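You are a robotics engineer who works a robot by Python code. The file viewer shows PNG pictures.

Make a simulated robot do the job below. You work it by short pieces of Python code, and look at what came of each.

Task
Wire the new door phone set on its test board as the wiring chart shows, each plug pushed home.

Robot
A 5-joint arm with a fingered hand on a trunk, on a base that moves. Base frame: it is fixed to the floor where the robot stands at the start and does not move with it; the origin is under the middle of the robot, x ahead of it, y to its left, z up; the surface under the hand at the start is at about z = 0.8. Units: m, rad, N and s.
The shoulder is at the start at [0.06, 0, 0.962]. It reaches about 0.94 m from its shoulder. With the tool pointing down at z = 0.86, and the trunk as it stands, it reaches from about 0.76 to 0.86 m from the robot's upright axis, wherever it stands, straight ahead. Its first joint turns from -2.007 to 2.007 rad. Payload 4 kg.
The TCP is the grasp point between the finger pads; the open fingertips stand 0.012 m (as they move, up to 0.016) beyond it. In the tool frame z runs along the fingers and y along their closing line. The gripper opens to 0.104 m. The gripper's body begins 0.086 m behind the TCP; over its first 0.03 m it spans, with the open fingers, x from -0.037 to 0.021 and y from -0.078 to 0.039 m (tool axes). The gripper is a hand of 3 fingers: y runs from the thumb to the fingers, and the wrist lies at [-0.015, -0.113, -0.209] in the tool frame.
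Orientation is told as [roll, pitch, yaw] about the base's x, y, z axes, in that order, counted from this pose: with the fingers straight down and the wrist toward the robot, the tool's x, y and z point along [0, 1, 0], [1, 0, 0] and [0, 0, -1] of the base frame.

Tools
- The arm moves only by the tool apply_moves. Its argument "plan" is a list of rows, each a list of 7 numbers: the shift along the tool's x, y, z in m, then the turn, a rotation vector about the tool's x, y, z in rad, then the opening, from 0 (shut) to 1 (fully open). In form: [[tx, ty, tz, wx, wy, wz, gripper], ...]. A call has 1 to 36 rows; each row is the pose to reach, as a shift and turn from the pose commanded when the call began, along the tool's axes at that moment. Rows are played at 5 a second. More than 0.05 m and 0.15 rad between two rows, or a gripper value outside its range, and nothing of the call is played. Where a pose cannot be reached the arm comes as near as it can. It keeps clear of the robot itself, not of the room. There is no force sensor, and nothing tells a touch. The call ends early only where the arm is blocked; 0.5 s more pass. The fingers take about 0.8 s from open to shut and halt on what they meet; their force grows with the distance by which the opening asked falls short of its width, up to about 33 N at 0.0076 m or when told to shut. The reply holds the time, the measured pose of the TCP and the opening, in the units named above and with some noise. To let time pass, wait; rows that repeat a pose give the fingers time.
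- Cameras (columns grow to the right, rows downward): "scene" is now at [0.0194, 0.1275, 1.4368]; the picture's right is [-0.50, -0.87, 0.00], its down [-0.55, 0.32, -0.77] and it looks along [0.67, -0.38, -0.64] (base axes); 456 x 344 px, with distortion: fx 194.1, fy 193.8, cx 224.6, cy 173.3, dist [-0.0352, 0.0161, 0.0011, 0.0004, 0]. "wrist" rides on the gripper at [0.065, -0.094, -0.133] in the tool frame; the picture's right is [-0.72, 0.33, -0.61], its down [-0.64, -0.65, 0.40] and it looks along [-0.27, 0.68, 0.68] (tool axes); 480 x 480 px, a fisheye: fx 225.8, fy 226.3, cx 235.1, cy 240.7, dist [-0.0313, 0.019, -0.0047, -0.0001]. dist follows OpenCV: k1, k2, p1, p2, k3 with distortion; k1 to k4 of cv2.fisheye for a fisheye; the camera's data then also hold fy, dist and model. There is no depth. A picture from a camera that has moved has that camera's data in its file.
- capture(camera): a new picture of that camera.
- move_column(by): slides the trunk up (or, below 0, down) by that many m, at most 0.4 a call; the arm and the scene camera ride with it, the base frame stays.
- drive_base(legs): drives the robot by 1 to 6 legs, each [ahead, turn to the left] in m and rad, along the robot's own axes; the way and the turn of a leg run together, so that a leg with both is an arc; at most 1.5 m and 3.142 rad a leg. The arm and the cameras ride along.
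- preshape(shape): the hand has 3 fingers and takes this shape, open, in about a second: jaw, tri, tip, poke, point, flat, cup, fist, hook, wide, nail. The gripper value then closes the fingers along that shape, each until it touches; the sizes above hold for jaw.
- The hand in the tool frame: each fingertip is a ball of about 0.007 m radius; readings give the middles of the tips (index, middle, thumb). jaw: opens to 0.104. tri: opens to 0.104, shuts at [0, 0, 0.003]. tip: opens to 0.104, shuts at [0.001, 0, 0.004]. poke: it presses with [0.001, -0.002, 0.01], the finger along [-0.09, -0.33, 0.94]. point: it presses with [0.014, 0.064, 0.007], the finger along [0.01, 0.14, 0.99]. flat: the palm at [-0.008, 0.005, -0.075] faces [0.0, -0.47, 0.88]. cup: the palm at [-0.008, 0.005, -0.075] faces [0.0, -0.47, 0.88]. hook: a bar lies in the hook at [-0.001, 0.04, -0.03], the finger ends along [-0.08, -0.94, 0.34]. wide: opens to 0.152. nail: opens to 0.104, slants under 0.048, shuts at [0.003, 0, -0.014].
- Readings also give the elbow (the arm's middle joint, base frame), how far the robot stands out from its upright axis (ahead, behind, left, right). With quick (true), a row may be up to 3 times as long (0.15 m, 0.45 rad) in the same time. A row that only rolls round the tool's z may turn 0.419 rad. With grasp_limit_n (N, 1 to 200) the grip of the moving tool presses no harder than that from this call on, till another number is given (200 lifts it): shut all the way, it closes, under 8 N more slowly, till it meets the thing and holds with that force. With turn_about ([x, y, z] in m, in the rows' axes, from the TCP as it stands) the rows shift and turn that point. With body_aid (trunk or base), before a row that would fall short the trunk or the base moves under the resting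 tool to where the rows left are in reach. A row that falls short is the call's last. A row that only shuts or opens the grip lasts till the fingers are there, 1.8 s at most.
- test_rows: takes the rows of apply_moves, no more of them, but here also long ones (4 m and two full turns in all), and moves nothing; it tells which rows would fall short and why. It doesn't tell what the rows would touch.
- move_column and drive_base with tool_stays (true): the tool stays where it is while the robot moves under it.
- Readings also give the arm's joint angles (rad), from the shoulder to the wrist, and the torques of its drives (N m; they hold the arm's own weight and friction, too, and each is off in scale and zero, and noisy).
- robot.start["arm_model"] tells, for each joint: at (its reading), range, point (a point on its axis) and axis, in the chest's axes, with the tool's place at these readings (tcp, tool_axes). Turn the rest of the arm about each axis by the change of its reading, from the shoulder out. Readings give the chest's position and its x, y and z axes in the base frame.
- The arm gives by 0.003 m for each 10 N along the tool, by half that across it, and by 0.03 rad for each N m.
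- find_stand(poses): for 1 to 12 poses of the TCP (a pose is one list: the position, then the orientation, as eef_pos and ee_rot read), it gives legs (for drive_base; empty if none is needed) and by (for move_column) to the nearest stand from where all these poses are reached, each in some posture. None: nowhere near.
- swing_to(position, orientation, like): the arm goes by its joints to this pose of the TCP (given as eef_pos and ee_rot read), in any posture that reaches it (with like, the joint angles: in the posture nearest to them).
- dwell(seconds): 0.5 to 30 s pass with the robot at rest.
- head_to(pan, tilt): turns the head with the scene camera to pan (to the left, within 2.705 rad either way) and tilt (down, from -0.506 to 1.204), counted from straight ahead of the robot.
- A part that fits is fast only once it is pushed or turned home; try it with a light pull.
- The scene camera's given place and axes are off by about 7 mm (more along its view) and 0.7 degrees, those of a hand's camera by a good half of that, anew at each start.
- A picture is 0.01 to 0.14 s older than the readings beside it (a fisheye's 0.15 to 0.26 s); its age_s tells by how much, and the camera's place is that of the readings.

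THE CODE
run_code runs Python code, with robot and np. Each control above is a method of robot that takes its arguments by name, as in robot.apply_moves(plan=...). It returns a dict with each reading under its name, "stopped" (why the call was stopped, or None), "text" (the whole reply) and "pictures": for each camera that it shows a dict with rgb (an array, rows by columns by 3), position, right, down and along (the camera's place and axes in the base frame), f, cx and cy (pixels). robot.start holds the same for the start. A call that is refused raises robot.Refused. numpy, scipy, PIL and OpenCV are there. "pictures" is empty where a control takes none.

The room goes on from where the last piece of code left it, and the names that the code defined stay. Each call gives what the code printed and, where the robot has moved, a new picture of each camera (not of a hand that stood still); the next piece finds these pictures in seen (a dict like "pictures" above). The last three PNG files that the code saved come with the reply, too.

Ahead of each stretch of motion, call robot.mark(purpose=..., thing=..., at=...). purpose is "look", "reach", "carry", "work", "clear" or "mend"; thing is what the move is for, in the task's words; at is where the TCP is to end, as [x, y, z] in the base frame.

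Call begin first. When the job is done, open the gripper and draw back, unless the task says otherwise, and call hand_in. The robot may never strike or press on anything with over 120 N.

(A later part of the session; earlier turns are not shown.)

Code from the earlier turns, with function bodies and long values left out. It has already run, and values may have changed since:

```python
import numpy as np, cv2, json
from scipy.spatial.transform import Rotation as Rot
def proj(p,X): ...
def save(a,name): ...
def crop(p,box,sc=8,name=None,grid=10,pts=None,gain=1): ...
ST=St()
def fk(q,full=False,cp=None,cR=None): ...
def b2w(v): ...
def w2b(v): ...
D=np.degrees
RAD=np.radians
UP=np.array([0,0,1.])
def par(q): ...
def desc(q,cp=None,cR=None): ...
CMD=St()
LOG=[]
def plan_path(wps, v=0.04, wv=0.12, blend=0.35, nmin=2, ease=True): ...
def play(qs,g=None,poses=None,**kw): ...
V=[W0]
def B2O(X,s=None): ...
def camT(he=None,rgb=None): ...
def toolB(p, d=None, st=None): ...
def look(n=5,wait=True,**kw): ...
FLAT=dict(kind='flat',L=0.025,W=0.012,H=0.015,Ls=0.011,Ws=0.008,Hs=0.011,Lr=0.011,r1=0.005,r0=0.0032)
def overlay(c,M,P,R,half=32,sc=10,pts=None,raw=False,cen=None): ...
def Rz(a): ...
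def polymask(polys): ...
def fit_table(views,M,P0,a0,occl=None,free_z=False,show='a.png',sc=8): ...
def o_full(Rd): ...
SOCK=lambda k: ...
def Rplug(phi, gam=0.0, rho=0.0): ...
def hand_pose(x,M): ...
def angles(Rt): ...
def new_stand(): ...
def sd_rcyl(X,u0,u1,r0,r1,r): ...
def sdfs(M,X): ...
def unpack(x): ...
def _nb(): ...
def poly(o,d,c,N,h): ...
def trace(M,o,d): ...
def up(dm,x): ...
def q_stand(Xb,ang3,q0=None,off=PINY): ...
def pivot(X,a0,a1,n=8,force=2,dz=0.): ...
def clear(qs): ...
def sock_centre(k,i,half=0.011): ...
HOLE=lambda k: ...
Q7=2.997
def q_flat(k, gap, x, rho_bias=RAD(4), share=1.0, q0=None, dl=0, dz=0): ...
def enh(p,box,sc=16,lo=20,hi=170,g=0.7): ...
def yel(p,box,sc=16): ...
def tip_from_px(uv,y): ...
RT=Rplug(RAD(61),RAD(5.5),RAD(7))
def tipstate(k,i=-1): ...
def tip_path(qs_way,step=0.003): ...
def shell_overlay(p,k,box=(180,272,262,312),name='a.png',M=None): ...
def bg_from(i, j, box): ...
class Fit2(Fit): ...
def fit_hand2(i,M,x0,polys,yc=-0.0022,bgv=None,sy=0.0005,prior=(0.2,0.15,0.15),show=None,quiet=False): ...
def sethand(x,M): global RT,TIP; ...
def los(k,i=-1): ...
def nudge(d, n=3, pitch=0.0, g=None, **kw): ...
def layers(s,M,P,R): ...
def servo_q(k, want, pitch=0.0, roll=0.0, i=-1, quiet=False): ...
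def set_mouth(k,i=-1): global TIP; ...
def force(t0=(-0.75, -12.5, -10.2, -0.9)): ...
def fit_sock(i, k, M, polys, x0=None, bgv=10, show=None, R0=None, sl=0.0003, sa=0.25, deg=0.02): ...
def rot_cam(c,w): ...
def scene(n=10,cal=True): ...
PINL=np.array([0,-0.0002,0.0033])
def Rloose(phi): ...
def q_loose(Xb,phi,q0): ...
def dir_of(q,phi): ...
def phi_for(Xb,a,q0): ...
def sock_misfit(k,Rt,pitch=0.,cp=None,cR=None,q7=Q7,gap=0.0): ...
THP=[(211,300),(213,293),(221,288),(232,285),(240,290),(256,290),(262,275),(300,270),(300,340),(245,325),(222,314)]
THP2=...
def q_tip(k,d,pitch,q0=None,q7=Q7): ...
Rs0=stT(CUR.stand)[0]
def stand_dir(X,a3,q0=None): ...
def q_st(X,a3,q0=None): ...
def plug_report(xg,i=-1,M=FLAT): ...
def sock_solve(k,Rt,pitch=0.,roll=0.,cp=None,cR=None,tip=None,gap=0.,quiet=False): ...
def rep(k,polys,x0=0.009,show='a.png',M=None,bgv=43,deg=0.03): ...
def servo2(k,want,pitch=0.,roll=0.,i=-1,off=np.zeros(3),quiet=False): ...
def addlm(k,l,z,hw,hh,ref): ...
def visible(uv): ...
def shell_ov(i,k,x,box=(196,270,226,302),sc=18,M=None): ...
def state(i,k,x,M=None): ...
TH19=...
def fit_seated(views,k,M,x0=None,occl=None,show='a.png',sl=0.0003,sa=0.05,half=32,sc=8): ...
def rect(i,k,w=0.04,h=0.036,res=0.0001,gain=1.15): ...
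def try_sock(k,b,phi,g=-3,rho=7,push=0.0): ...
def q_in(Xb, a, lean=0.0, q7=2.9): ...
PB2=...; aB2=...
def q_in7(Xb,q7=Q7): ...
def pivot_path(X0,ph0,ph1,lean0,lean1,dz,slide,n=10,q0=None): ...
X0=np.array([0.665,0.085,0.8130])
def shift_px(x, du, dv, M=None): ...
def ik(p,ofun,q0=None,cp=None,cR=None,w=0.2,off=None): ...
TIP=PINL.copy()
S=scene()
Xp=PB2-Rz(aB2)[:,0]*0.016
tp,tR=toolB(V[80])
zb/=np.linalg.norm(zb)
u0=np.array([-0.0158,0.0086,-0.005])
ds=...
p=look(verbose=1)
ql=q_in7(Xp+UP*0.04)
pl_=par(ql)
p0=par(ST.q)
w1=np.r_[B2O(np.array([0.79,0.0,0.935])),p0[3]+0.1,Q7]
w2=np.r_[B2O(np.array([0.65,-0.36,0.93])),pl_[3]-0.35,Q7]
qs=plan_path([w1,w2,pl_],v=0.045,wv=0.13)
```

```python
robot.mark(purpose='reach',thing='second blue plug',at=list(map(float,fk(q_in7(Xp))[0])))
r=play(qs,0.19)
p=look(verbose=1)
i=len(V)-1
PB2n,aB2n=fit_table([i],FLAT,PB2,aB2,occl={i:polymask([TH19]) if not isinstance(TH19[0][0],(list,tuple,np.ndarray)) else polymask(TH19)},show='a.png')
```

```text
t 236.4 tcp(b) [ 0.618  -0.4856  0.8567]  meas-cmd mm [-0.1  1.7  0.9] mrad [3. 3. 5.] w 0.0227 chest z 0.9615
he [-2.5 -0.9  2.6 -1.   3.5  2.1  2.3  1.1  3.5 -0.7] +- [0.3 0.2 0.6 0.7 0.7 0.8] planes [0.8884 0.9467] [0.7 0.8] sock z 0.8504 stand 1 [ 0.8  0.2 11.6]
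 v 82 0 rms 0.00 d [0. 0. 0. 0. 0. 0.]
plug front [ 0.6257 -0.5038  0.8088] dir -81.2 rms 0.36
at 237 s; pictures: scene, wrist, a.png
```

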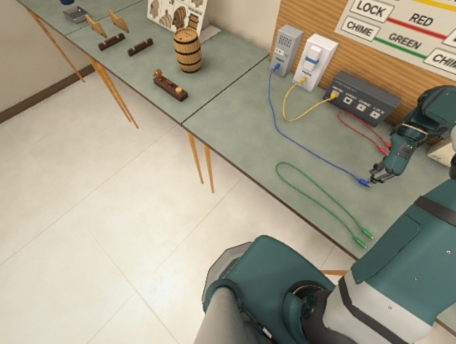

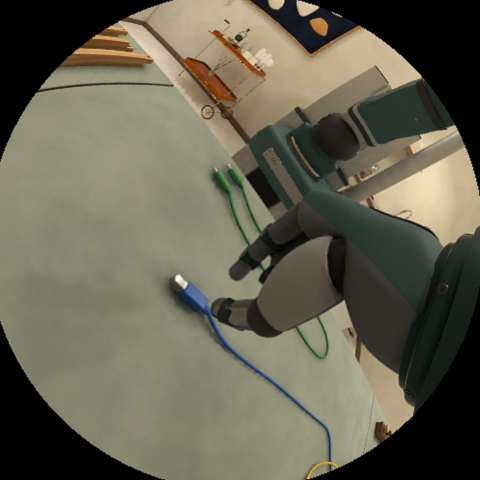

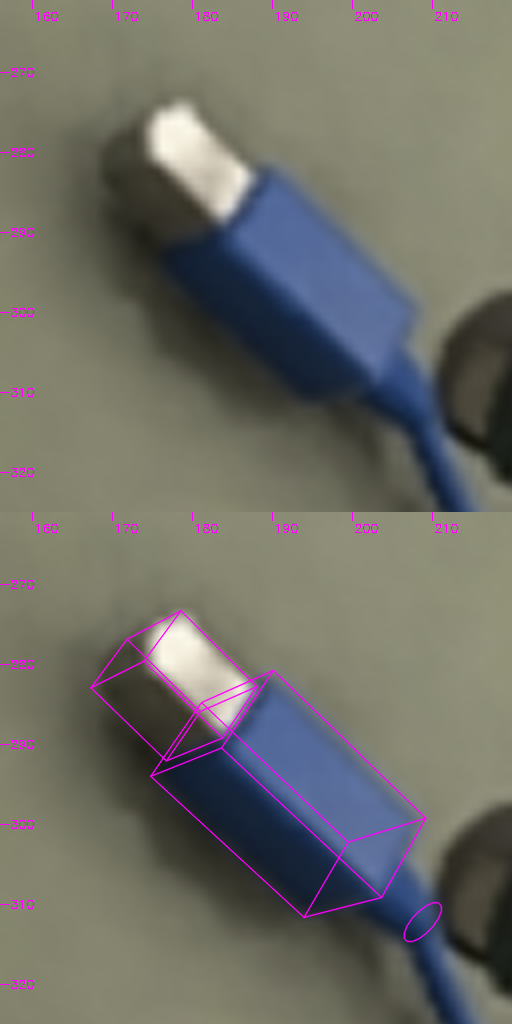

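```python
S=scene()
def topmap(S,name='b.png',pts=(),z=0.804):
    res=0.0007;n1,n0,l1,l0=0.93,0.37,0.12,-0.80
    nn,ll=np.meshgrid(np.arange(n1,n0,-res),np.arange(l1,l0,-res),indexing='ij')
    uv=proj(S,np.c_[nn.ravel(),ll.ravel(),np.full(nn.size,z)]).reshape(nn.shape+(2,)).astype(np.float32)
    im=np.ascontiguousarray(np.clip(cv2.remap(np.asarray(S['rgb'],np.float32),uv[...,0],uv[...,1],cv2.INTER_CUBIC),0,255).astype(np.uint8))
    f=lambda n,l:(int((l1-l)/res),int((n1-n)/res))
    for n in np.arange(0.4,0.91,0.1): cv2.line(im,f(n,l1),f(n,l0),(200,120,200),1);cv2.putText(im,'%.1f'%n,(2,f(n,0)[1]-2),0,0.45,(255,0,255),1)
    for l in np.arange(-0.7,0.11,0.1): cv2.line(im,f(n1,l),f(n0,l),(200,120,200),1);cv2.putText(im,'%.1f'%l,(f(0,l)[0]+2,12),0,0.45,(255,0,255),1)
    for X in pts: cv2.drawMarker(im,f(X[0],X[1]),(0,255,255),cv2.MARKER_CROSS,9,1)
    save(im,name)
print('X0 before',X0)
topmap(S,pts=[X0])
for Xs in ([0.66,-0.30,0.811],[0.62,-0.22,0.811]):
    Xs=np.array(Xs)
    qs=pivot_path(Xs,RAD(5) if callable(RAD) else 5*RAD,np.radians(64),np.radians(2),np.radians(10),-0.002,0.009)
    for q,f in ((qs[0],5),(qs[-1],64)):
        u=Rs0@fk(q)[1]@Rplug(np.radians(f))[:,0];print(desc(q),'dir %.0f'%D(np.arctan2(u[1],u[0])))
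for l in LOG[-22:-8]: print(round(l[0],1),w2b(l[1]).round(4),w2b(l[3]).round(4),l[5].round(2))
```

```text
X0 before [0.665 0.085 0.813]
q [-0.42  0.36  2.11 -0.03  0.22] tcp [ 0.658 -0.3    0.814] tilt 8.3 ytilt 2.6 ydir 12.0 wrist [ 0.548 -0.37   1.014] elbow [ 0.315 -0.465  1.266] cam [ 0.551 -0.277  0.951] dir 103
q [-0.38  0.62  2.4  -1.21  1.15] tcp [ 0.665 -0.306  0.81 ] tilt 64.0 ytilt 10.0 ydir -28.0 wrist [ 0.462 -0.42   0.868] elbow [ 0.388 -0.446  1.215] cam [ 0.522 -0.334  0.909] dir 63
q [-0.59  0.37  2.09 -0.02  0.22] tcp [ 0.619 -0.22   0.814] tilt 8.3 ytilt 2.6 ydir 21.6 wrist [ 0.522 -0.307  1.014] elbow [ 0.306 -0.44   1.265] cam [ 0.509 -0.215  0.951] dir 112
q [-0.54  0.63  2.38 -1.2   1.15] tcp [ 0.627 -0.225  0.81 ] tilt 64.0 ytilt 10.0 ydir -18.4 wrist [ 0.446 -0.37   0.868] elbow [ 0.373 -0.411  1.214] cam [ 0.491 -0.276  0.909] dir 72
186.1 [ 0.8753 -0.093   0.8543] [ 0.8585 -0.089   0.8503] [-0.61  0.92  1.24  0.11  3.  ]
188.6 [ 0.8537 -0.087   0.85  ] [ 0.8531 -0.0869  0.8504] [-0.62  0.9   1.29  0.06  3.  ]
192.7 [ 0.6603 -0.4854  0.8547] [ 0.6611 -0.486   0.8578] [-0.13  0.82  1.16  1.87  3.  ]
194.6 [ 0.6572 -0.4828  0.8145] [ 0.6578 -0.482   0.8144] [-0.14  0.86  1.21  1.78  3.  ]
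195.7 [ 0.6572 -0.4828  0.8158] [ 0.6566 -0.4833  0.8158] [-0.14  0.86  1.22  1.78  3.  ]
202.7 [0.6681 0.085  0.8188] [0.6703 0.0835 0.8183] [-0.89  1.04  0.86  0.56  0.14]
203.9 [0.668  0.085  0.8163] [0.6697 0.0849 0.8145] [-0.89  1.05  0.86  0.55  0.14]
206.4 [0.6768 0.0842 0.8134] [0.676  0.0851 0.8146] [-0.87  0.92  1.38 -0.25  0.89]
208.4 [0.678  0.0844 0.8128] [0.678  0.0861 0.8145] [-0.86  0.92  1.37 -0.24  0.89]
210.2 [0.6777 0.0844 0.8137] [0.6775 0.0853 0.8124] [-0.86  0.92  1.37 -0.24  0.89]
215.0 [0.8433 0.0419 0.8519] [0.8407 0.0421 0.8485] [-0.74  1.18  0.71  0.42  3.  ]
217.1 [0.8591 0.0402 0.8524] [0.8581 0.0414 0.8523] [-0.73  1.26  0.54  0.52  3.  ]
218.5 [0.8593 0.0389 0.8496] [0.8586 0.0403 0.8493] [-0.73  1.26  0.55  0.51  3.  ]
219.7 [0.8615 0.0395 0.8491] [0.86   0.0398 0.8486] [-0.73  1.27  0.52  0.52  3.  ]
at 237 s; pictures: b.png
```

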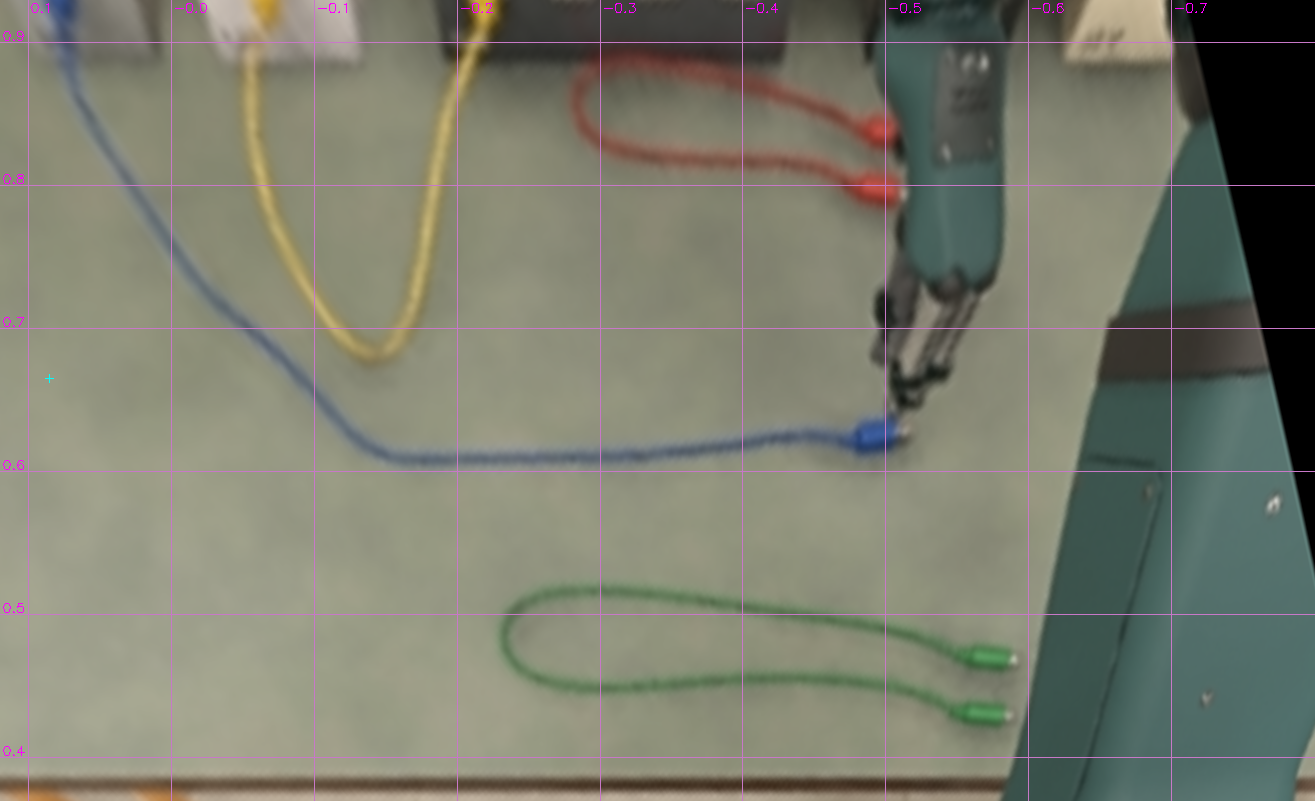

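```python
PB2,aB2=PB2n,aB2n
Xp=PB2-Rz(aB2)[:,0]*0.016;Xp[2]=0.8125
qg=q_in7(Xp+[0,-0.0007,0])
qs=plan_path([par(qg)],v=0.016,wv=0.1);print(len(qs));clear(qs)
r=play(qs,0.19)
p=look(verbose=0);i=len(V)-1
tp,tR=toolB(p);print('pinch',(tp+tR@PINL).round(4),'want',Xp.round(4))
Pf,af=fit_table([i],FLAT,PB2,aB2,occl={i:polymask([TH19])},show='a.png')
print('pinch in plug',((tp+tR@PINL-Pf)@Rz(af)*1e3).round(1))
```

```text
5
over bench mm [38. 27. 16.  7.  3.] to face mm [89. 88. 88. 88. 88.]
t 238.2 tcp(b) [ 0.6166 -0.4886  0.8155]  meas-cmd mm [-2.5 -0.4 -0.3] mrad [5. 2. 4.] w 0.0227 chest z 0.9615
pinch [ 0.6218 -0.489   0.8119] want [ 0.6233 -0.488   0.8125]
plug front [ 0.6261 -0.5039  0.8088] dir -82.6 rms 0.41
pinch in plug [-15.3  -2.3   3.1]
at 239 s; pictures: scene, wrist, a.png
```

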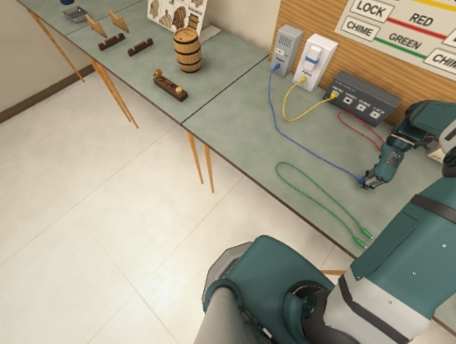

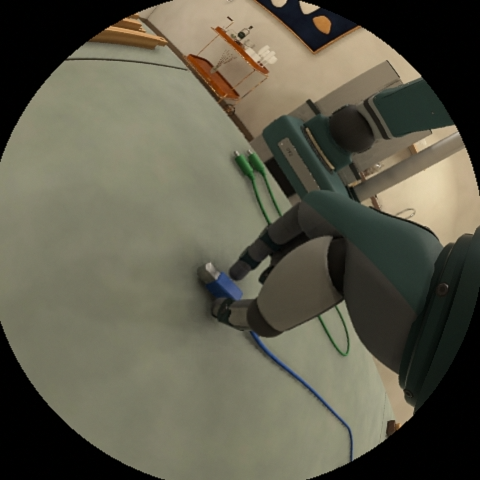

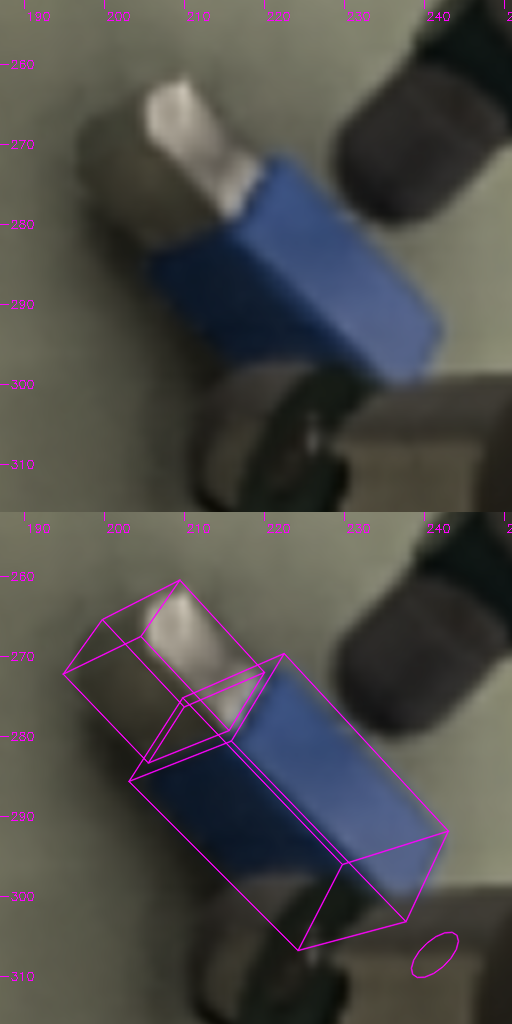

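```python
qg2=q_in7(Xp+[0.0018,0,0])
r=play([qg2,qg2],[0.15,0.0],grasp_limit_n=8)
p=look(verbose=0);i=len(V)-1
tp,tR=toolB(p);print('pinch',(tp+tR@PINL).round(4))
Rt=tR.T@Rz(af);an=angles(Rt);x0=np.r_[tR.T@(Pf-tp)-Rt[:,0]*0.015,an];print(x0[:3]*1e3,D(an))
xg=fit_hand2(i,FLAT,x0,[THP],yc=-0.0008,sy=0.0005,bgv=None);plug_report(xg)
save(overlay(camT(rgb=p['rgb']),*hand_pose(xg,FLAT),raw=True),'a.png')
```

```text
t 240.0 tcp(b) [ 0.6198 -0.4876  0.8141]  meas-cmd mm [-1.2  0.  -1.7] mrad [5. 2. 2.] w 0.0105 chest z 0.9615
pinch [ 0.6246 -0.4879  0.8116]
[1.27249888 0.36668478 6.04729911] [-5.22510938 -5.8070079   3.07571363]
v 84 grip mm [ 0.7 -1.1  6.3] phi -0.6 gam -4.1 rho 3.7 rms 0.86 tip px [200.86 266.57]
plug front [ 0.6277 -0.5029  0.8073] dir -81.2 pitch -4.7 roll 0.3 pinch [ 0.6246 -0.4879  0.8116] pinch in plug [-15.6  -0.7   3.1]
at 240 s; pictures: scene, wrist, a.png
```

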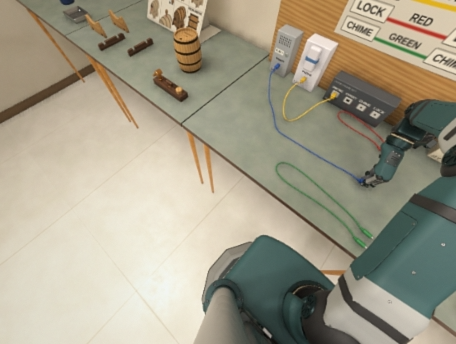

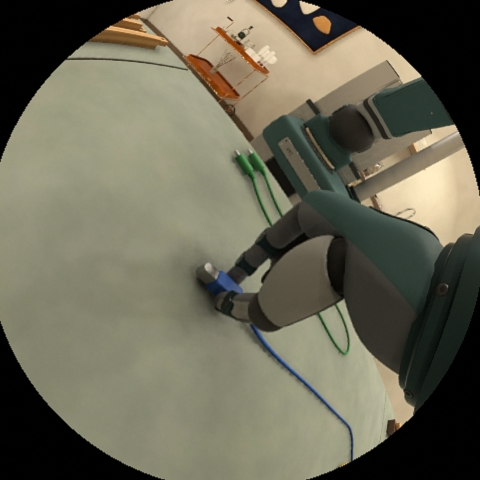

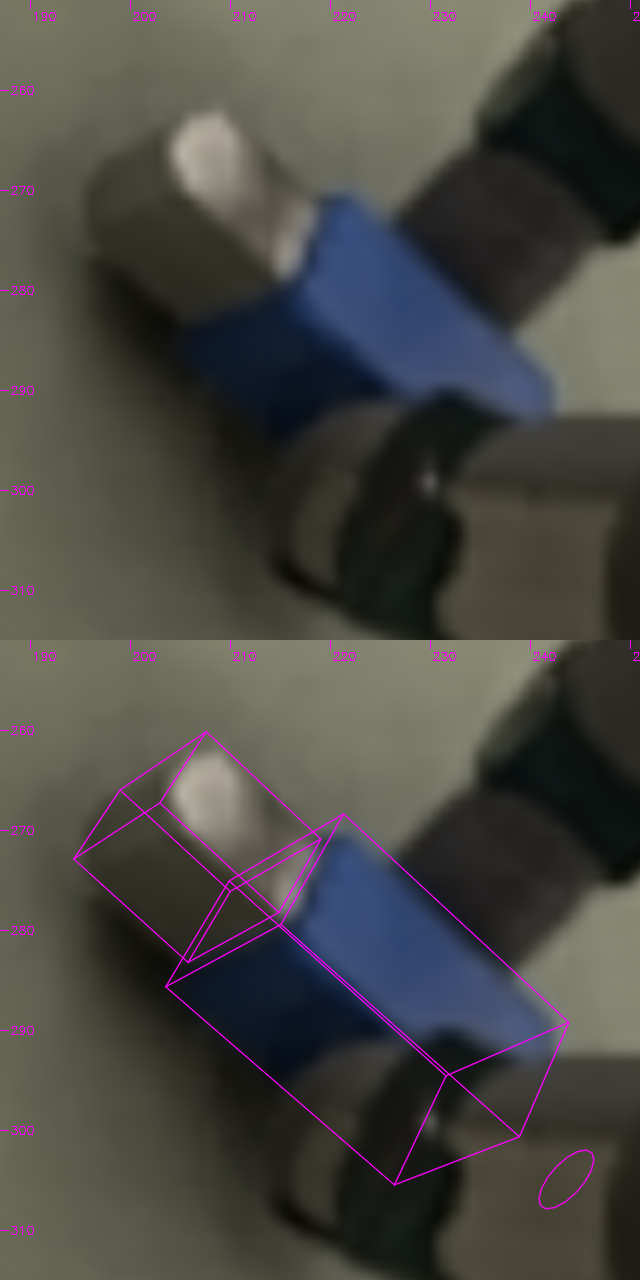

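```python
X0=np.array([0.72,-0.29,0.813])
qa=q_st(X0+UP*0.004,np.radians([2,-2,3]),[-0.4,0.5,1.9,0,0.2]);pa=par(qa);p0=par(ST.q);print(desc(qa))
w1=p0.copy();w1[:3]=B2O(np.array([0.635,-0.48,0.872]));w1[4]=2.8;w1[3]-=0.08
w2=np.r_[B2O(np.array([0.71,-0.42,0.875])),3.1,1.6]
w3=pa.copy();w3[:3]+=b2w(np.array([0,-0.025,0.04]));w3[4]+=0.12;w3[3]+=0.05
qs=plan_path([w1,w2,w3,pa],v=0.03,wv=0.13);print(len(qs));clear(qs)
for q in qs[::3]:
    u=Rs0@fk(q)[1]@Rplug(-0.05)[:,0];print(desc(q),'dir %.0f pitch %.0f'%(D(np.arctan2(u[1],u[0])),D(np.arcsin(u[2]))))
```

```text
q [-0.41  0.48  1.87  0.09  0.05] tcp [ 0.718 -0.29   0.82 ] tilt 1.9 ytilt 3.0 ydir 19.1 wrist [ 0.608 -0.352  1.023] elbow [ 0.349 -0.454  1.246] cam [ 0.603 -0.266  0.95 ]
29
over bench mm [18. 44. 53. 56. 57. 58. 58. 58. 58. 58. 57. 57. 57. 56. 56. 55. 54. 54.
 53. 52. 51. 50. 49. 48. 46. 43. 35. 17.  8.] to face mm [ 88.  91.  97. 103. 101.  97.  94.  92.  91.  90.  91.  94.  98. 104.
 111. 119. 123. 118. 115. 113. 112. 113. 115. 119. 122. 122. 123. 124.
 125.]
q [-0.13  0.72  1.41  1.7   2.95] tcp [ 0.624 -0.485  0.83 ] tilt -7.0 ytilt 1.7 ydir -165.3 wrist [ 0.742 -0.466  1.036] elbow [ 0.423 -0.498  1.193] cam [ 0.738 -0.539  0.952] dir -75 pitch -4
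q [-0.14  0.6   1.43  1.63  2.61] tcp [ 0.643 -0.47   0.87 ] tilt -14.7 ytilt -10.3 ydir -150.1 wrist [ 0.727 -0.466  1.094] elbow [ 0.395 -0.5    1.22 ] cam [ 0.754 -0.518  0.997] dir -57 pitch -12
q [-0.14  0.54  1.49  1.44  2.28] tcp [ 0.664 -0.454  0.873] tilt -15.8 ytilt -23.4 ydir -132.6 wrist [ 0.71  -0.466  1.107] elbow [ 0.379 -0.501  1.233] cam [ 0.765 -0.489  1.012] dir -37 pitch -12
q [-0.15  0.5   1.55  1.24  1.95] tcp [ 0.684 -0.437  0.874] tilt -9.7 ytilt -33.4 ydir -110.7 wrist [ 0.696 -0.463  1.111] elbow [ 0.367 -0.501  1.242] cam [ 0.77  -0.456  1.026] dir -16 pitch -6
q [-0.16  0.47  1.61  1.05  1.62] tcp [ 0.7   -0.419  0.874] tilt 1.2 ytilt -37.0 ydir -84.6 wrist [ 0.683 -0.456  1.109] elbow [ 0.358 -0.499  1.247] cam [ 0.762 -0.419  1.037] dir 4 pitch 3
q [-0.19  0.45  1.66  0.87  1.3 ] tcp [ 0.708 -0.397  0.872] tilt 11.2 ytilt -33.8 ydir -58.4 wrist [ 0.67  -0.442  1.103] elbow [ 0.351 -0.494  1.252] cam [ 0.741 -0.379  1.043] dir 24 pitch 12
q [-0.23  0.43  1.71  0.69  0.97] tcp [ 0.712 -0.374  0.869] tilt 16.2 ytilt -26.0 ydir -35.8 wrist [ 0.656 -0.424  1.095] elbow [ 0.344 -0.488  1.255] cam [ 0.71  -0.342  1.041] dir 46 pitch 17
q [-0.28  0.41  1.76  0.52  0.66] tcp [ 0.714 -0.351  0.865] tilt 15.8 ytilt -15.9 ydir -16.2 wrist [ 0.641 -0.404  1.086] elbow [ 0.338 -0.481  1.257] cam [ 0.673 -0.312  1.031] dir 69 pitch 18
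q [-0.33  0.41  1.82  0.34  0.34] tcp [ 0.717 -0.327  0.86 ] tilt 10.6 ytilt -5.4 ydir 1.6 wrist [ 0.625 -0.383  1.073] elbow [ 0.334 -0.473  1.258] cam [ 0.636 -0.29   1.011] dir 91 pitch 13
q [-0.4   0.46  1.87  0.13  0.08] tcp [ 0.718 -0.296  0.829] tilt 2.8 ytilt 2.3 ydir 17.3 wrist [ 0.609 -0.357  1.033] elbow [ 0.345 -0.458  1.249] cam [ 0.606 -0.27   0.961] dir 108 pitch 6
at 240 s; pictures: none, as the robot has not moved
```

```python
qa=q_st(X0+UP*0.002,np.radians([5,-2,3]),[-0.4,0.5,1.9,0,0.2]);pa=par(qa)
w3=pa.copy();w3[:3]+=b2w(np.array([0,-0.025,0.04]));w3[4]+=0.12;w3[3]+=0.05
qs=plan_path([w1,w2,w3,pa],v=0.03,wv=0.13)
robot.mark(purpose='carry',thing='second blue plug (stand it for the regrip)',at=list(map(float,fk(qa)[0])))
r=play(qs,0.0)
p=look(verbose=0);i=len(V)-1
xg=fit_hand2(i,FLAT,xg,[THP],yc=-0.0008,sy=0.0005,bgv=None);plug_report(xg)
save(overlay(camT(rgb=p['rgb']),*hand_pose(xg,FLAT),raw=True),'a.png')
```

```text
t 246.8 tcp(b) [ 0.7173 -0.2913  0.8163]  meas-cmd mm [-0.9 -0.7 -2. ] mrad [-2.  0. -1.] w 0.0093 chest z 0.9615
v 85 grip mm [ 1.8 -0.7  7.2] phi -3.3 gam -5.9 rho 2.3 rms 0.39 tip px [200.79 264.39]
plug front [ 0.7161 -0.2737  0.8124] dir 100.2 pitch 8.6 roll 0.1 pinch [ 0.7195 -0.2902  0.8139] pinch in plug [-16.5  -0.5   4. ]
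at 247 s; pictures: scene, wrist, a.png
```

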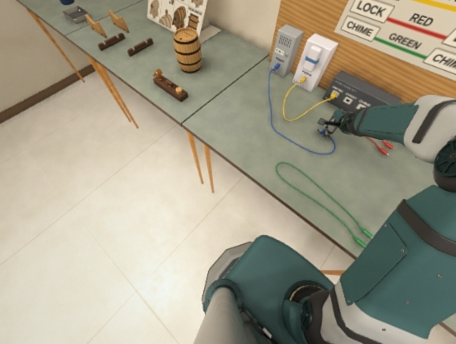

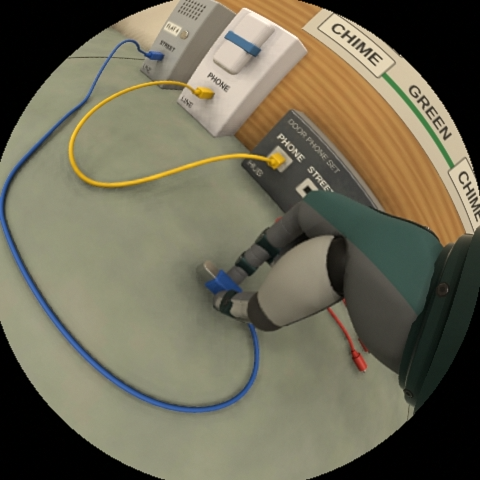

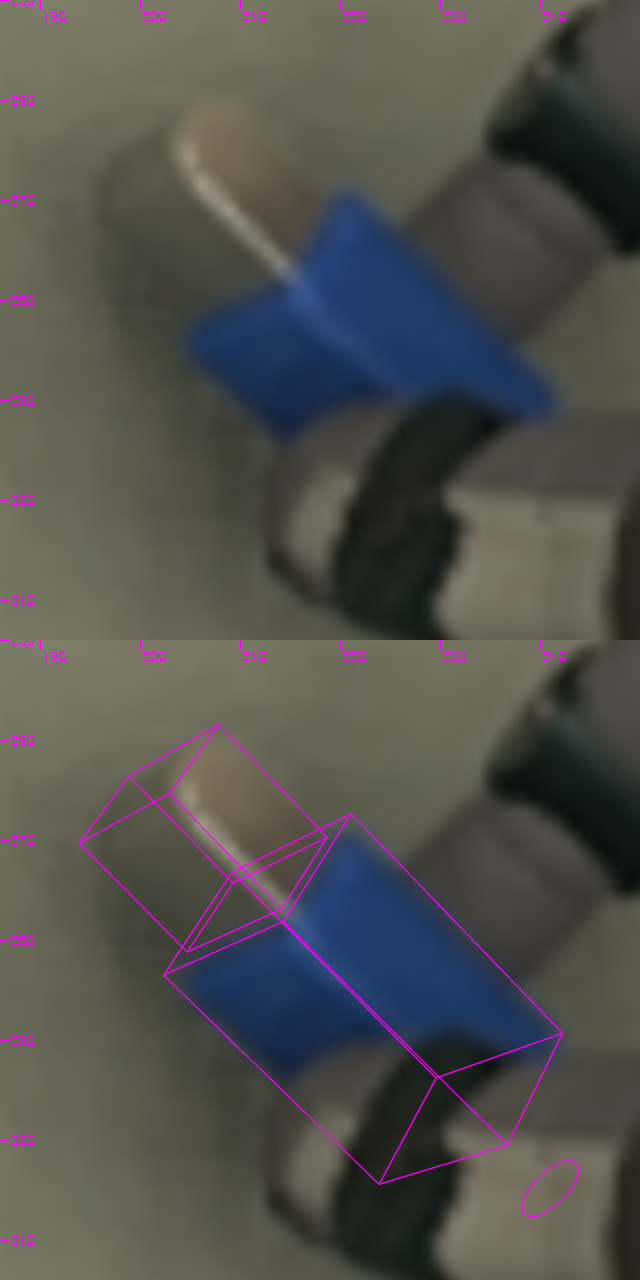

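```python
qs=pivot_path(X0,np.radians(5),np.radians(64),np.radians(2),np.radians(10),-0.002,0.009,q0=qa)
clear(qs)
robot.mark(purpose='work',thing='second blue plug (regrip on the bench)',at=list(map(float,fk(qs[-1])[0])))
r=play([q_st(X0,np.radians([5,-1,2.5]),qa)]+qs,0.0,grasp_limit_n=1.5)
p=look(verbose=0);i=len(V)-1
x0=np.r_[0.001,-0.0007,0.005,np.radians([62,0,8])]
xg=fit_hand2(i,FLAT,x0,[THP2],yc=-0.0008,sy=0.0005,bgv=None);plug_report(xg)
save(overlay(camT(rgb=p['rgb']),*hand_pose(xg,FLAT),raw=True),'a.png')
```

```text
over bench mm [4. 4. 4. 5. 5. 6. 6. 6. 5. 5.] to face mm [126. 129. 132. 135. 139. 142. 144. 146. 146. 145.]
Traceback (most recent call last):
  File "code160", line 5, in <module>
    r=play([q_st(X0,np.radians([5,-1,2.5]),qa)]+qs,0.0,grasp_limit_n=1.5)
  File "code8", line 66, in play
    r=robot.apply_moves(plan=rows_from(poses[i:i+36],CMD.p,CMD.R,gs[i:i+36]),**kw); upd(r)
Refused: row 3 steps farther than a row can; nothing moved
at 247 s; pictures: scene, wrist
```

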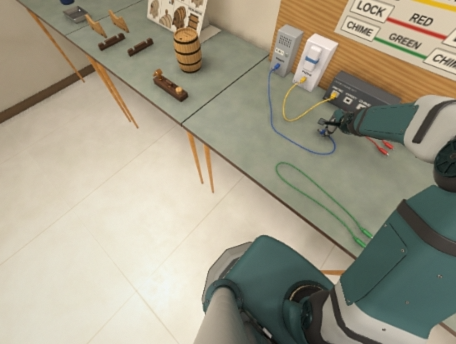

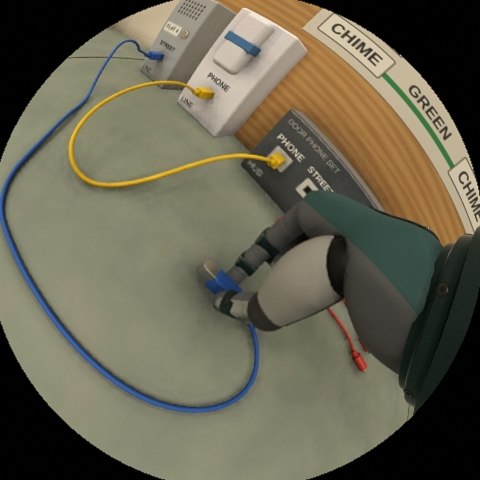

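```python
qs=[q_st(X0,np.radians([5,-1,2.5]),qa)]+pivot_path(X0,np.radians(5),np.radians(64),np.radians(2),np.radians(10),-0.002,0.009,n=13,q0=qa)
Rs_=[CMD.R]+[fk(q)[1] for q in qs];st=[np.linalg.norm(Rot.from_matrix(a.T@b).as_rotvec()) for a,b in zip(Rs_[:-1],Rs_[1:])];print(np.round(st,3))
assert max(st)<0.148
r=play(qs,0.0,grasp_limit_n=1.5)
p=look(verbose=0);i=len(V)-1
x0=np.r_[0.001,-0.0007,0.005,np.radians([62,0,8])]
xg=fit_hand2(i,FLAT,x0,[THP2],yc=-0.0008,sy=0.0005,bgv=None);plug_report(xg)
save(overlay(camT(rgb=p['rgb']),*hand_pose(xg,FLAT),raw=True),'a.png')
```

```text
[0.009 0.071 0.132 0.124 0.116 0.109 0.103 0.099 0.095 0.092 0.09  0.088
 0.087 0.043]
t 250.6 tcp(b) [ 0.723  -0.2963  0.8117]  meas-cmd mm [-1.5  1.  -0.8] mrad [-2. -2.  1.] w 0.0087 chest z 0.9615
v 86 grip mm [-3.  -1.3  5.1] phi 62.3 gam 4.5 rho 8.5 rms 0.45 tip px [201.63 292.28]
plug front [ 0.7324 -0.279   0.8075] dir 66.3 pitch 0.8 roll -1.8 pinch [ 0.7266 -0.2933  0.8109] pinch in plug [-15.3  -0.6   3.6]
at 251 s; pictures: scene, wrist, a.png
```

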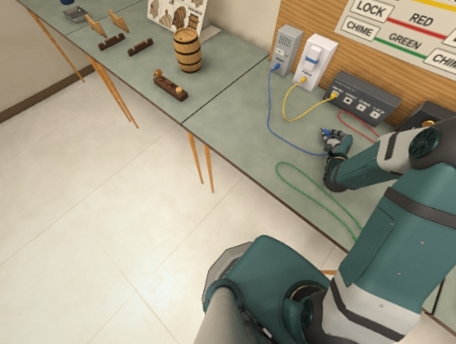

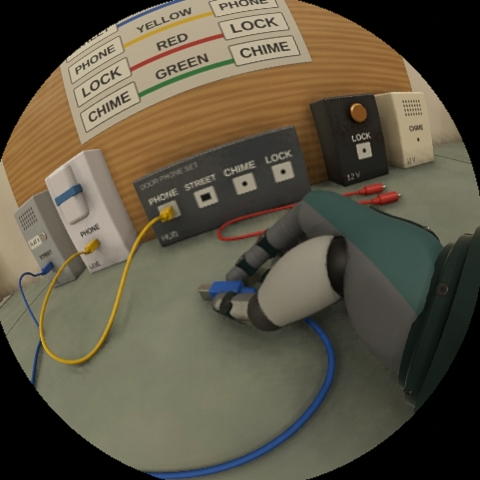

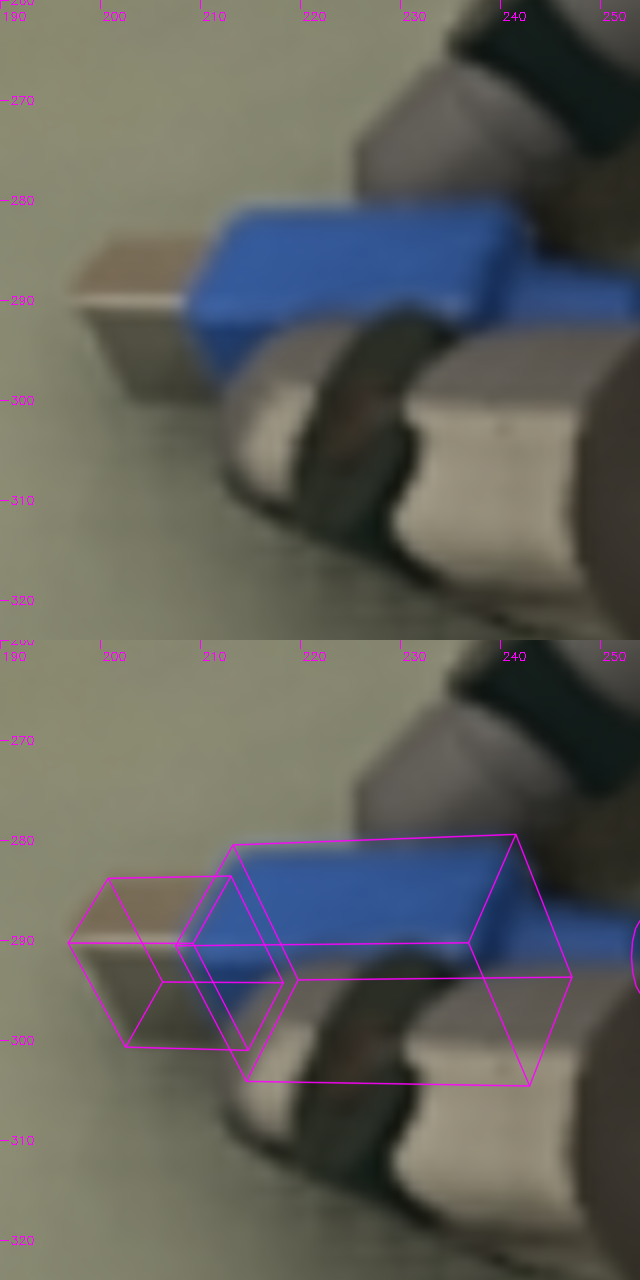

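```python
sethand(xg,FLAT)
for pit in (0,np.radians(3),np.radians(-3)):
    q=sock_solve('hS',RT,pit,tip=TIP);print(desc(q))
save(np.vstack([enh(V[86],(340,170,420,215),sc=14,hi=220),enh(V[86],(345,125,425,170),sc=14,hi=250)]),'a.png')
save(enh(V[86],(150,160,310,230),sc=8,hi=220),'b.png')
```

```text
q7 3.00 misfit [-0.5 -0.  -1.4] over bench 13 e 0.0000
q [-0.38  0.68  1.63  0.04  3.  ] tcp [ 0.856 -0.287  0.851] tilt 36.1 ytilt -80.0 ydir -118.7 wrist [ 0.671 -0.343  0.99 ] elbow [ 0.401 -0.441  1.201] cam [ 0.773 -0.386  0.968]
q7 2.98 misfit [-0.  -3.  -0.9] over bench 9 e 0.0000
q [-0.38  0.69  1.66 -0.05  2.98] tcp [ 0.857 -0.287  0.849] tilt 52.8 ytilt -81.4 ydir -101.6 wrist [ 0.665 -0.346  0.978] elbow [ 0.402 -0.441  1.2  ] cam [ 0.768 -0.388  0.962]
q7 3.00 misfit [-1.6  3.  -1.4] over bench 17 e 0.0000
q [-0.38  0.68  1.59  0.14  3.  ] tcp [ 0.856 -0.287  0.852] tilt 26.2 ytilt -77.4 ydir -128.3 wrist [ 0.679 -0.341  1.002] elbow [ 0.401 -0.441  1.202] cam [ 0.779 -0.384  0.976]
at 251 s; pictures: a.png, b.png
```

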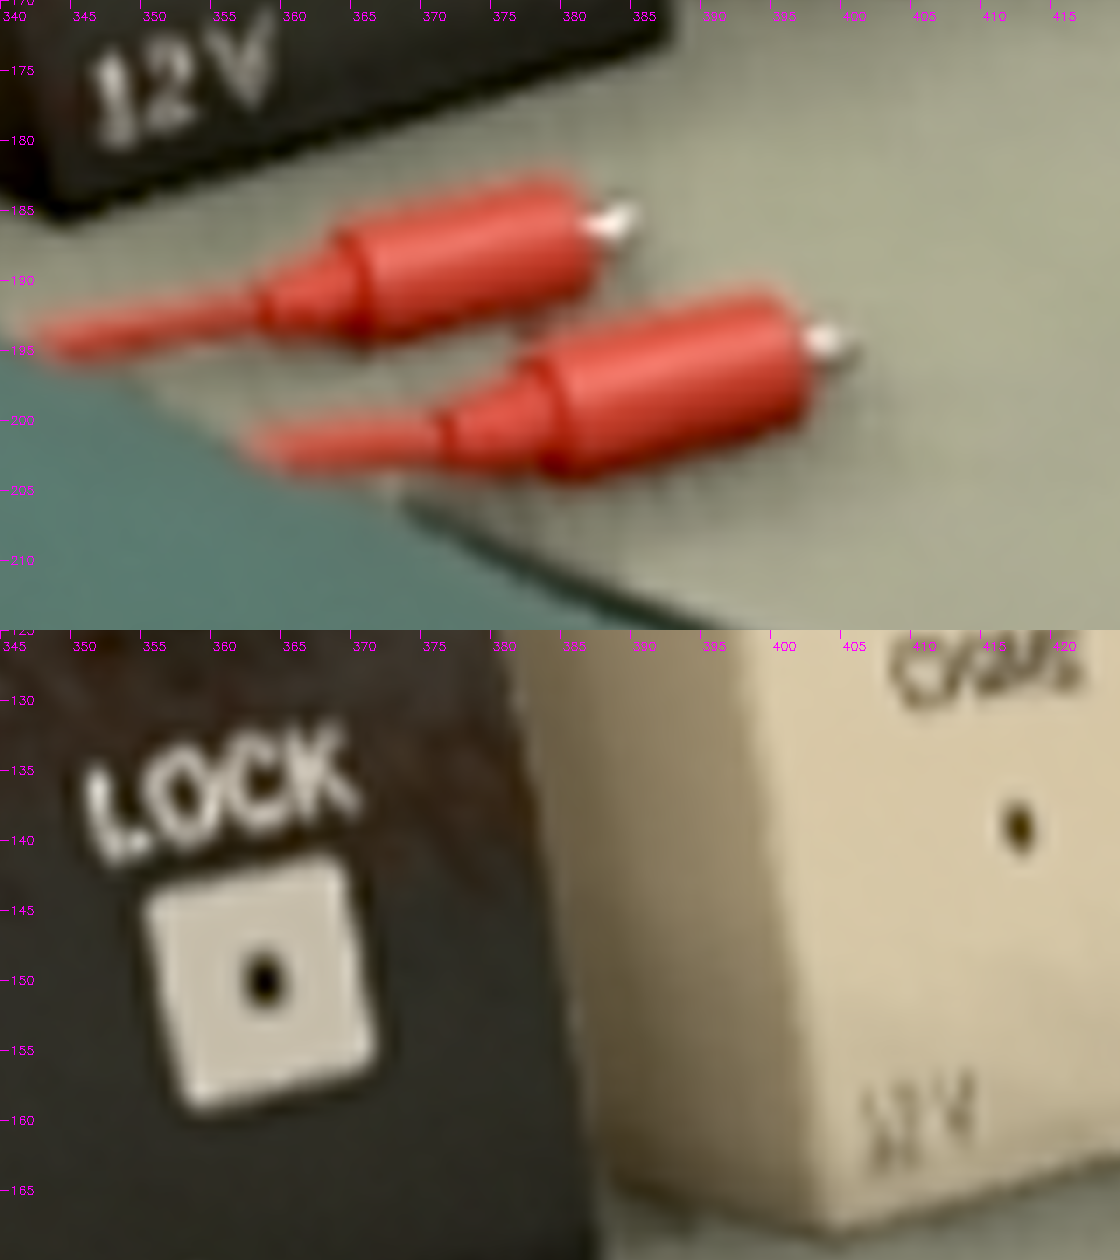

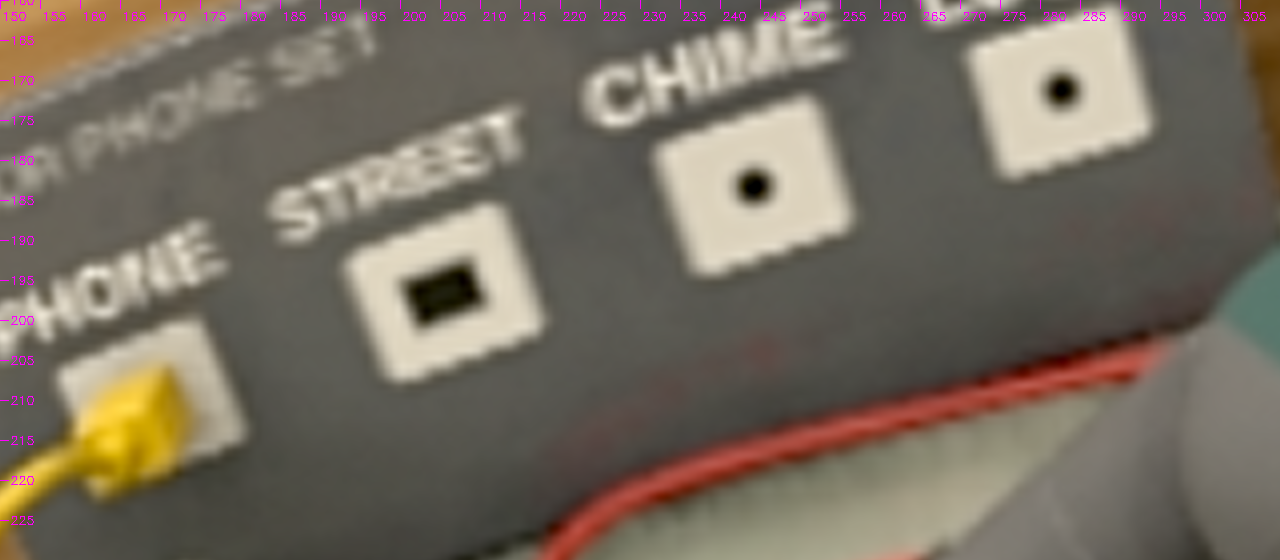

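```python
qe=sock_solve('hS',RT,0.,tip=TIP,gap=0.016);pe=par(qe);p0=par(ST.q)
w1=p0.copy();w1[:3]+=b2w(np.array([0.005,0,0.04]));w1[4]+=0.15;w1[3]+=0.06
w2=pe.copy();w2[:3]+=b2w(np.array([-0.03,0,0.012]));w2[4]-=0.12
qs=plan_path([w1,w2,pe],v=0.025,wv=0.13);print(len(qs));clear(qs)
for q in qs[::3]:
    u=Rs0@fk(q)[1]@RT[:,0];print(desc(q),'dir %.0f pitch %.0f'%(D(np.arctan2(u[1],u[0])),D(np.arcsin(u[2]))))
```

```text
q7 3.00 misfit [-0.5 -0.  -1. ] over bench 13 e 0.0000
17
over bench mm [18. 37. 37. 35. 33. 31. 26. 23. 20. 19. 19. 20. 21. 22. 21. 16. 13.] to face mm [144. 141. 136. 130. 125. 119. 114. 109. 103.  97.  91.  84.  78.  70.
  61.  45.  37.]
q [-0.36  0.63  2.22 -1.02  1.19] tcp [ 0.726 -0.297  0.825] tilt 64.9 ytilt 7.4 ydir -29.9 wrist [ 0.522 -0.406  0.885] elbow [ 0.391 -0.45   1.213] cam [ 0.586 -0.324  0.927] dir 65 pitch 2
q [-0.36  0.54  2.18 -0.77  1.54] tcp [ 0.741 -0.296  0.852] tilt 71.4 ytilt -11.4 ydir -36.1 wrist [ 0.54  -0.401  0.925] elbow [ 0.369 -0.458  1.233] cam [ 0.621 -0.339  0.972] dir 57 pitch 10
q [-0.36  0.53  2.1  -0.57  1.9 ] tcp [ 0.76  -0.293  0.856] tilt 76.4 ytilt -30.8 ydir -42.8 wrist [ 0.56  -0.391  0.943] elbow [ 0.366 -0.457  1.235] cam [ 0.658 -0.355  0.985] dir 44 pitch 14
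q [-0.37  0.53  2.01 -0.37  2.27] tcp [ 0.779 -0.291  0.858] tilt 78.3 ytilt -49.9 ydir -51.9 wrist [ 0.583 -0.378  0.963] elbow [ 0.366 -0.455  1.235] cam [ 0.692 -0.37   0.988] dir 29 pitch 14
q [-0.39  0.55  1.89 -0.16  2.64] tcp [ 0.799 -0.289  0.86 ] tilt 71.8 ytilt -67.5 ydir -69.8 wrist [ 0.609 -0.362  0.985] elbow [ 0.368 -0.451  1.232] cam [ 0.72  -0.381  0.987] dir 14 pitch 8
q [-0.39  0.62  1.73  0.    2.97] tcp [ 0.833 -0.287  0.854] tilt 41.1 ytilt -79.1 ydir -111.9 wrist [ 0.648 -0.346  0.993] elbow [ 0.387 -0.444  1.215] cam [ 0.751 -0.386  0.973] dir 0 pitch 0
at 251 s; pictures: none, as the robot has not moved
```

```python
robot.mark(purpose='carry',thing='second blue plug to hub STREET',at=list(map(float,fk(qe)[0])))
q0=ik(CMD.p,o_full(CMD.R),CMD.q)[0]
r=play([q0,q0]+qs,0.0,grasp_limit_n=12)
p=look(verbose=1);i=len(V)-1
T0=np.array(ST.r['joint torques'])[[0,1,3,5]];print('T0',T0)
xg=fit_hand2(i,FLAT,xg,[THP2],yc=-0.0009,sy=0.0003,bgv=10)
x=shift_px(xg,0.2,0.5);d,L=state(i,'hS',x)
save(overlay(camT(rgb=p['rgb']),*hand_pose(xg,FLAT),raw=True),'a.png')
save(shell_ov(i,'hS',x,box=(176,268,226,306)),'b.png')
```

```text
t 255.2 tcp(b) [ 0.842  -0.2854  0.8517]  meas-cmd mm [1.6 1.6 1.1] mrad [-5.  2.  4.] w 0.0082 chest z 0.9615
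he [-2.5 -1.   2.7 -0.9  3.9  2.1  2.   1.5  3.3 -0.6] +- [0.2 0.2 0.5 0.7 0.6 0.7] planes [0.8886 0.9468] [0.7 0.7] sock z 0.8503 stand 1 [ 0.8  0.2 11.4]
 v 87 9 rms 0.13 d [ 0.1  0.7 -0.2 -0.1  1.6  0. ]
T0 [ -0.9  -11.56 -10.22  -0.83]
v 87 grip mm [-2.3 -0.9  4.7] phi 62.9 gam 4.4 rho 3.5 rms 0.40 tip px [201.7  291.51]
tip-hole mm (n,l,z) [-15.19   1.84   0.07] misfit [-5.5  0.4 -0.1] hole px [186.76 290.42] tip px [201.9  292.01]
   off the line of sight (l,z) mm [ 14.71 -14.32] los [ 1.    0.85 -0.95]
at 256 s; pictures: scene, wrist, a.png, b.png
```

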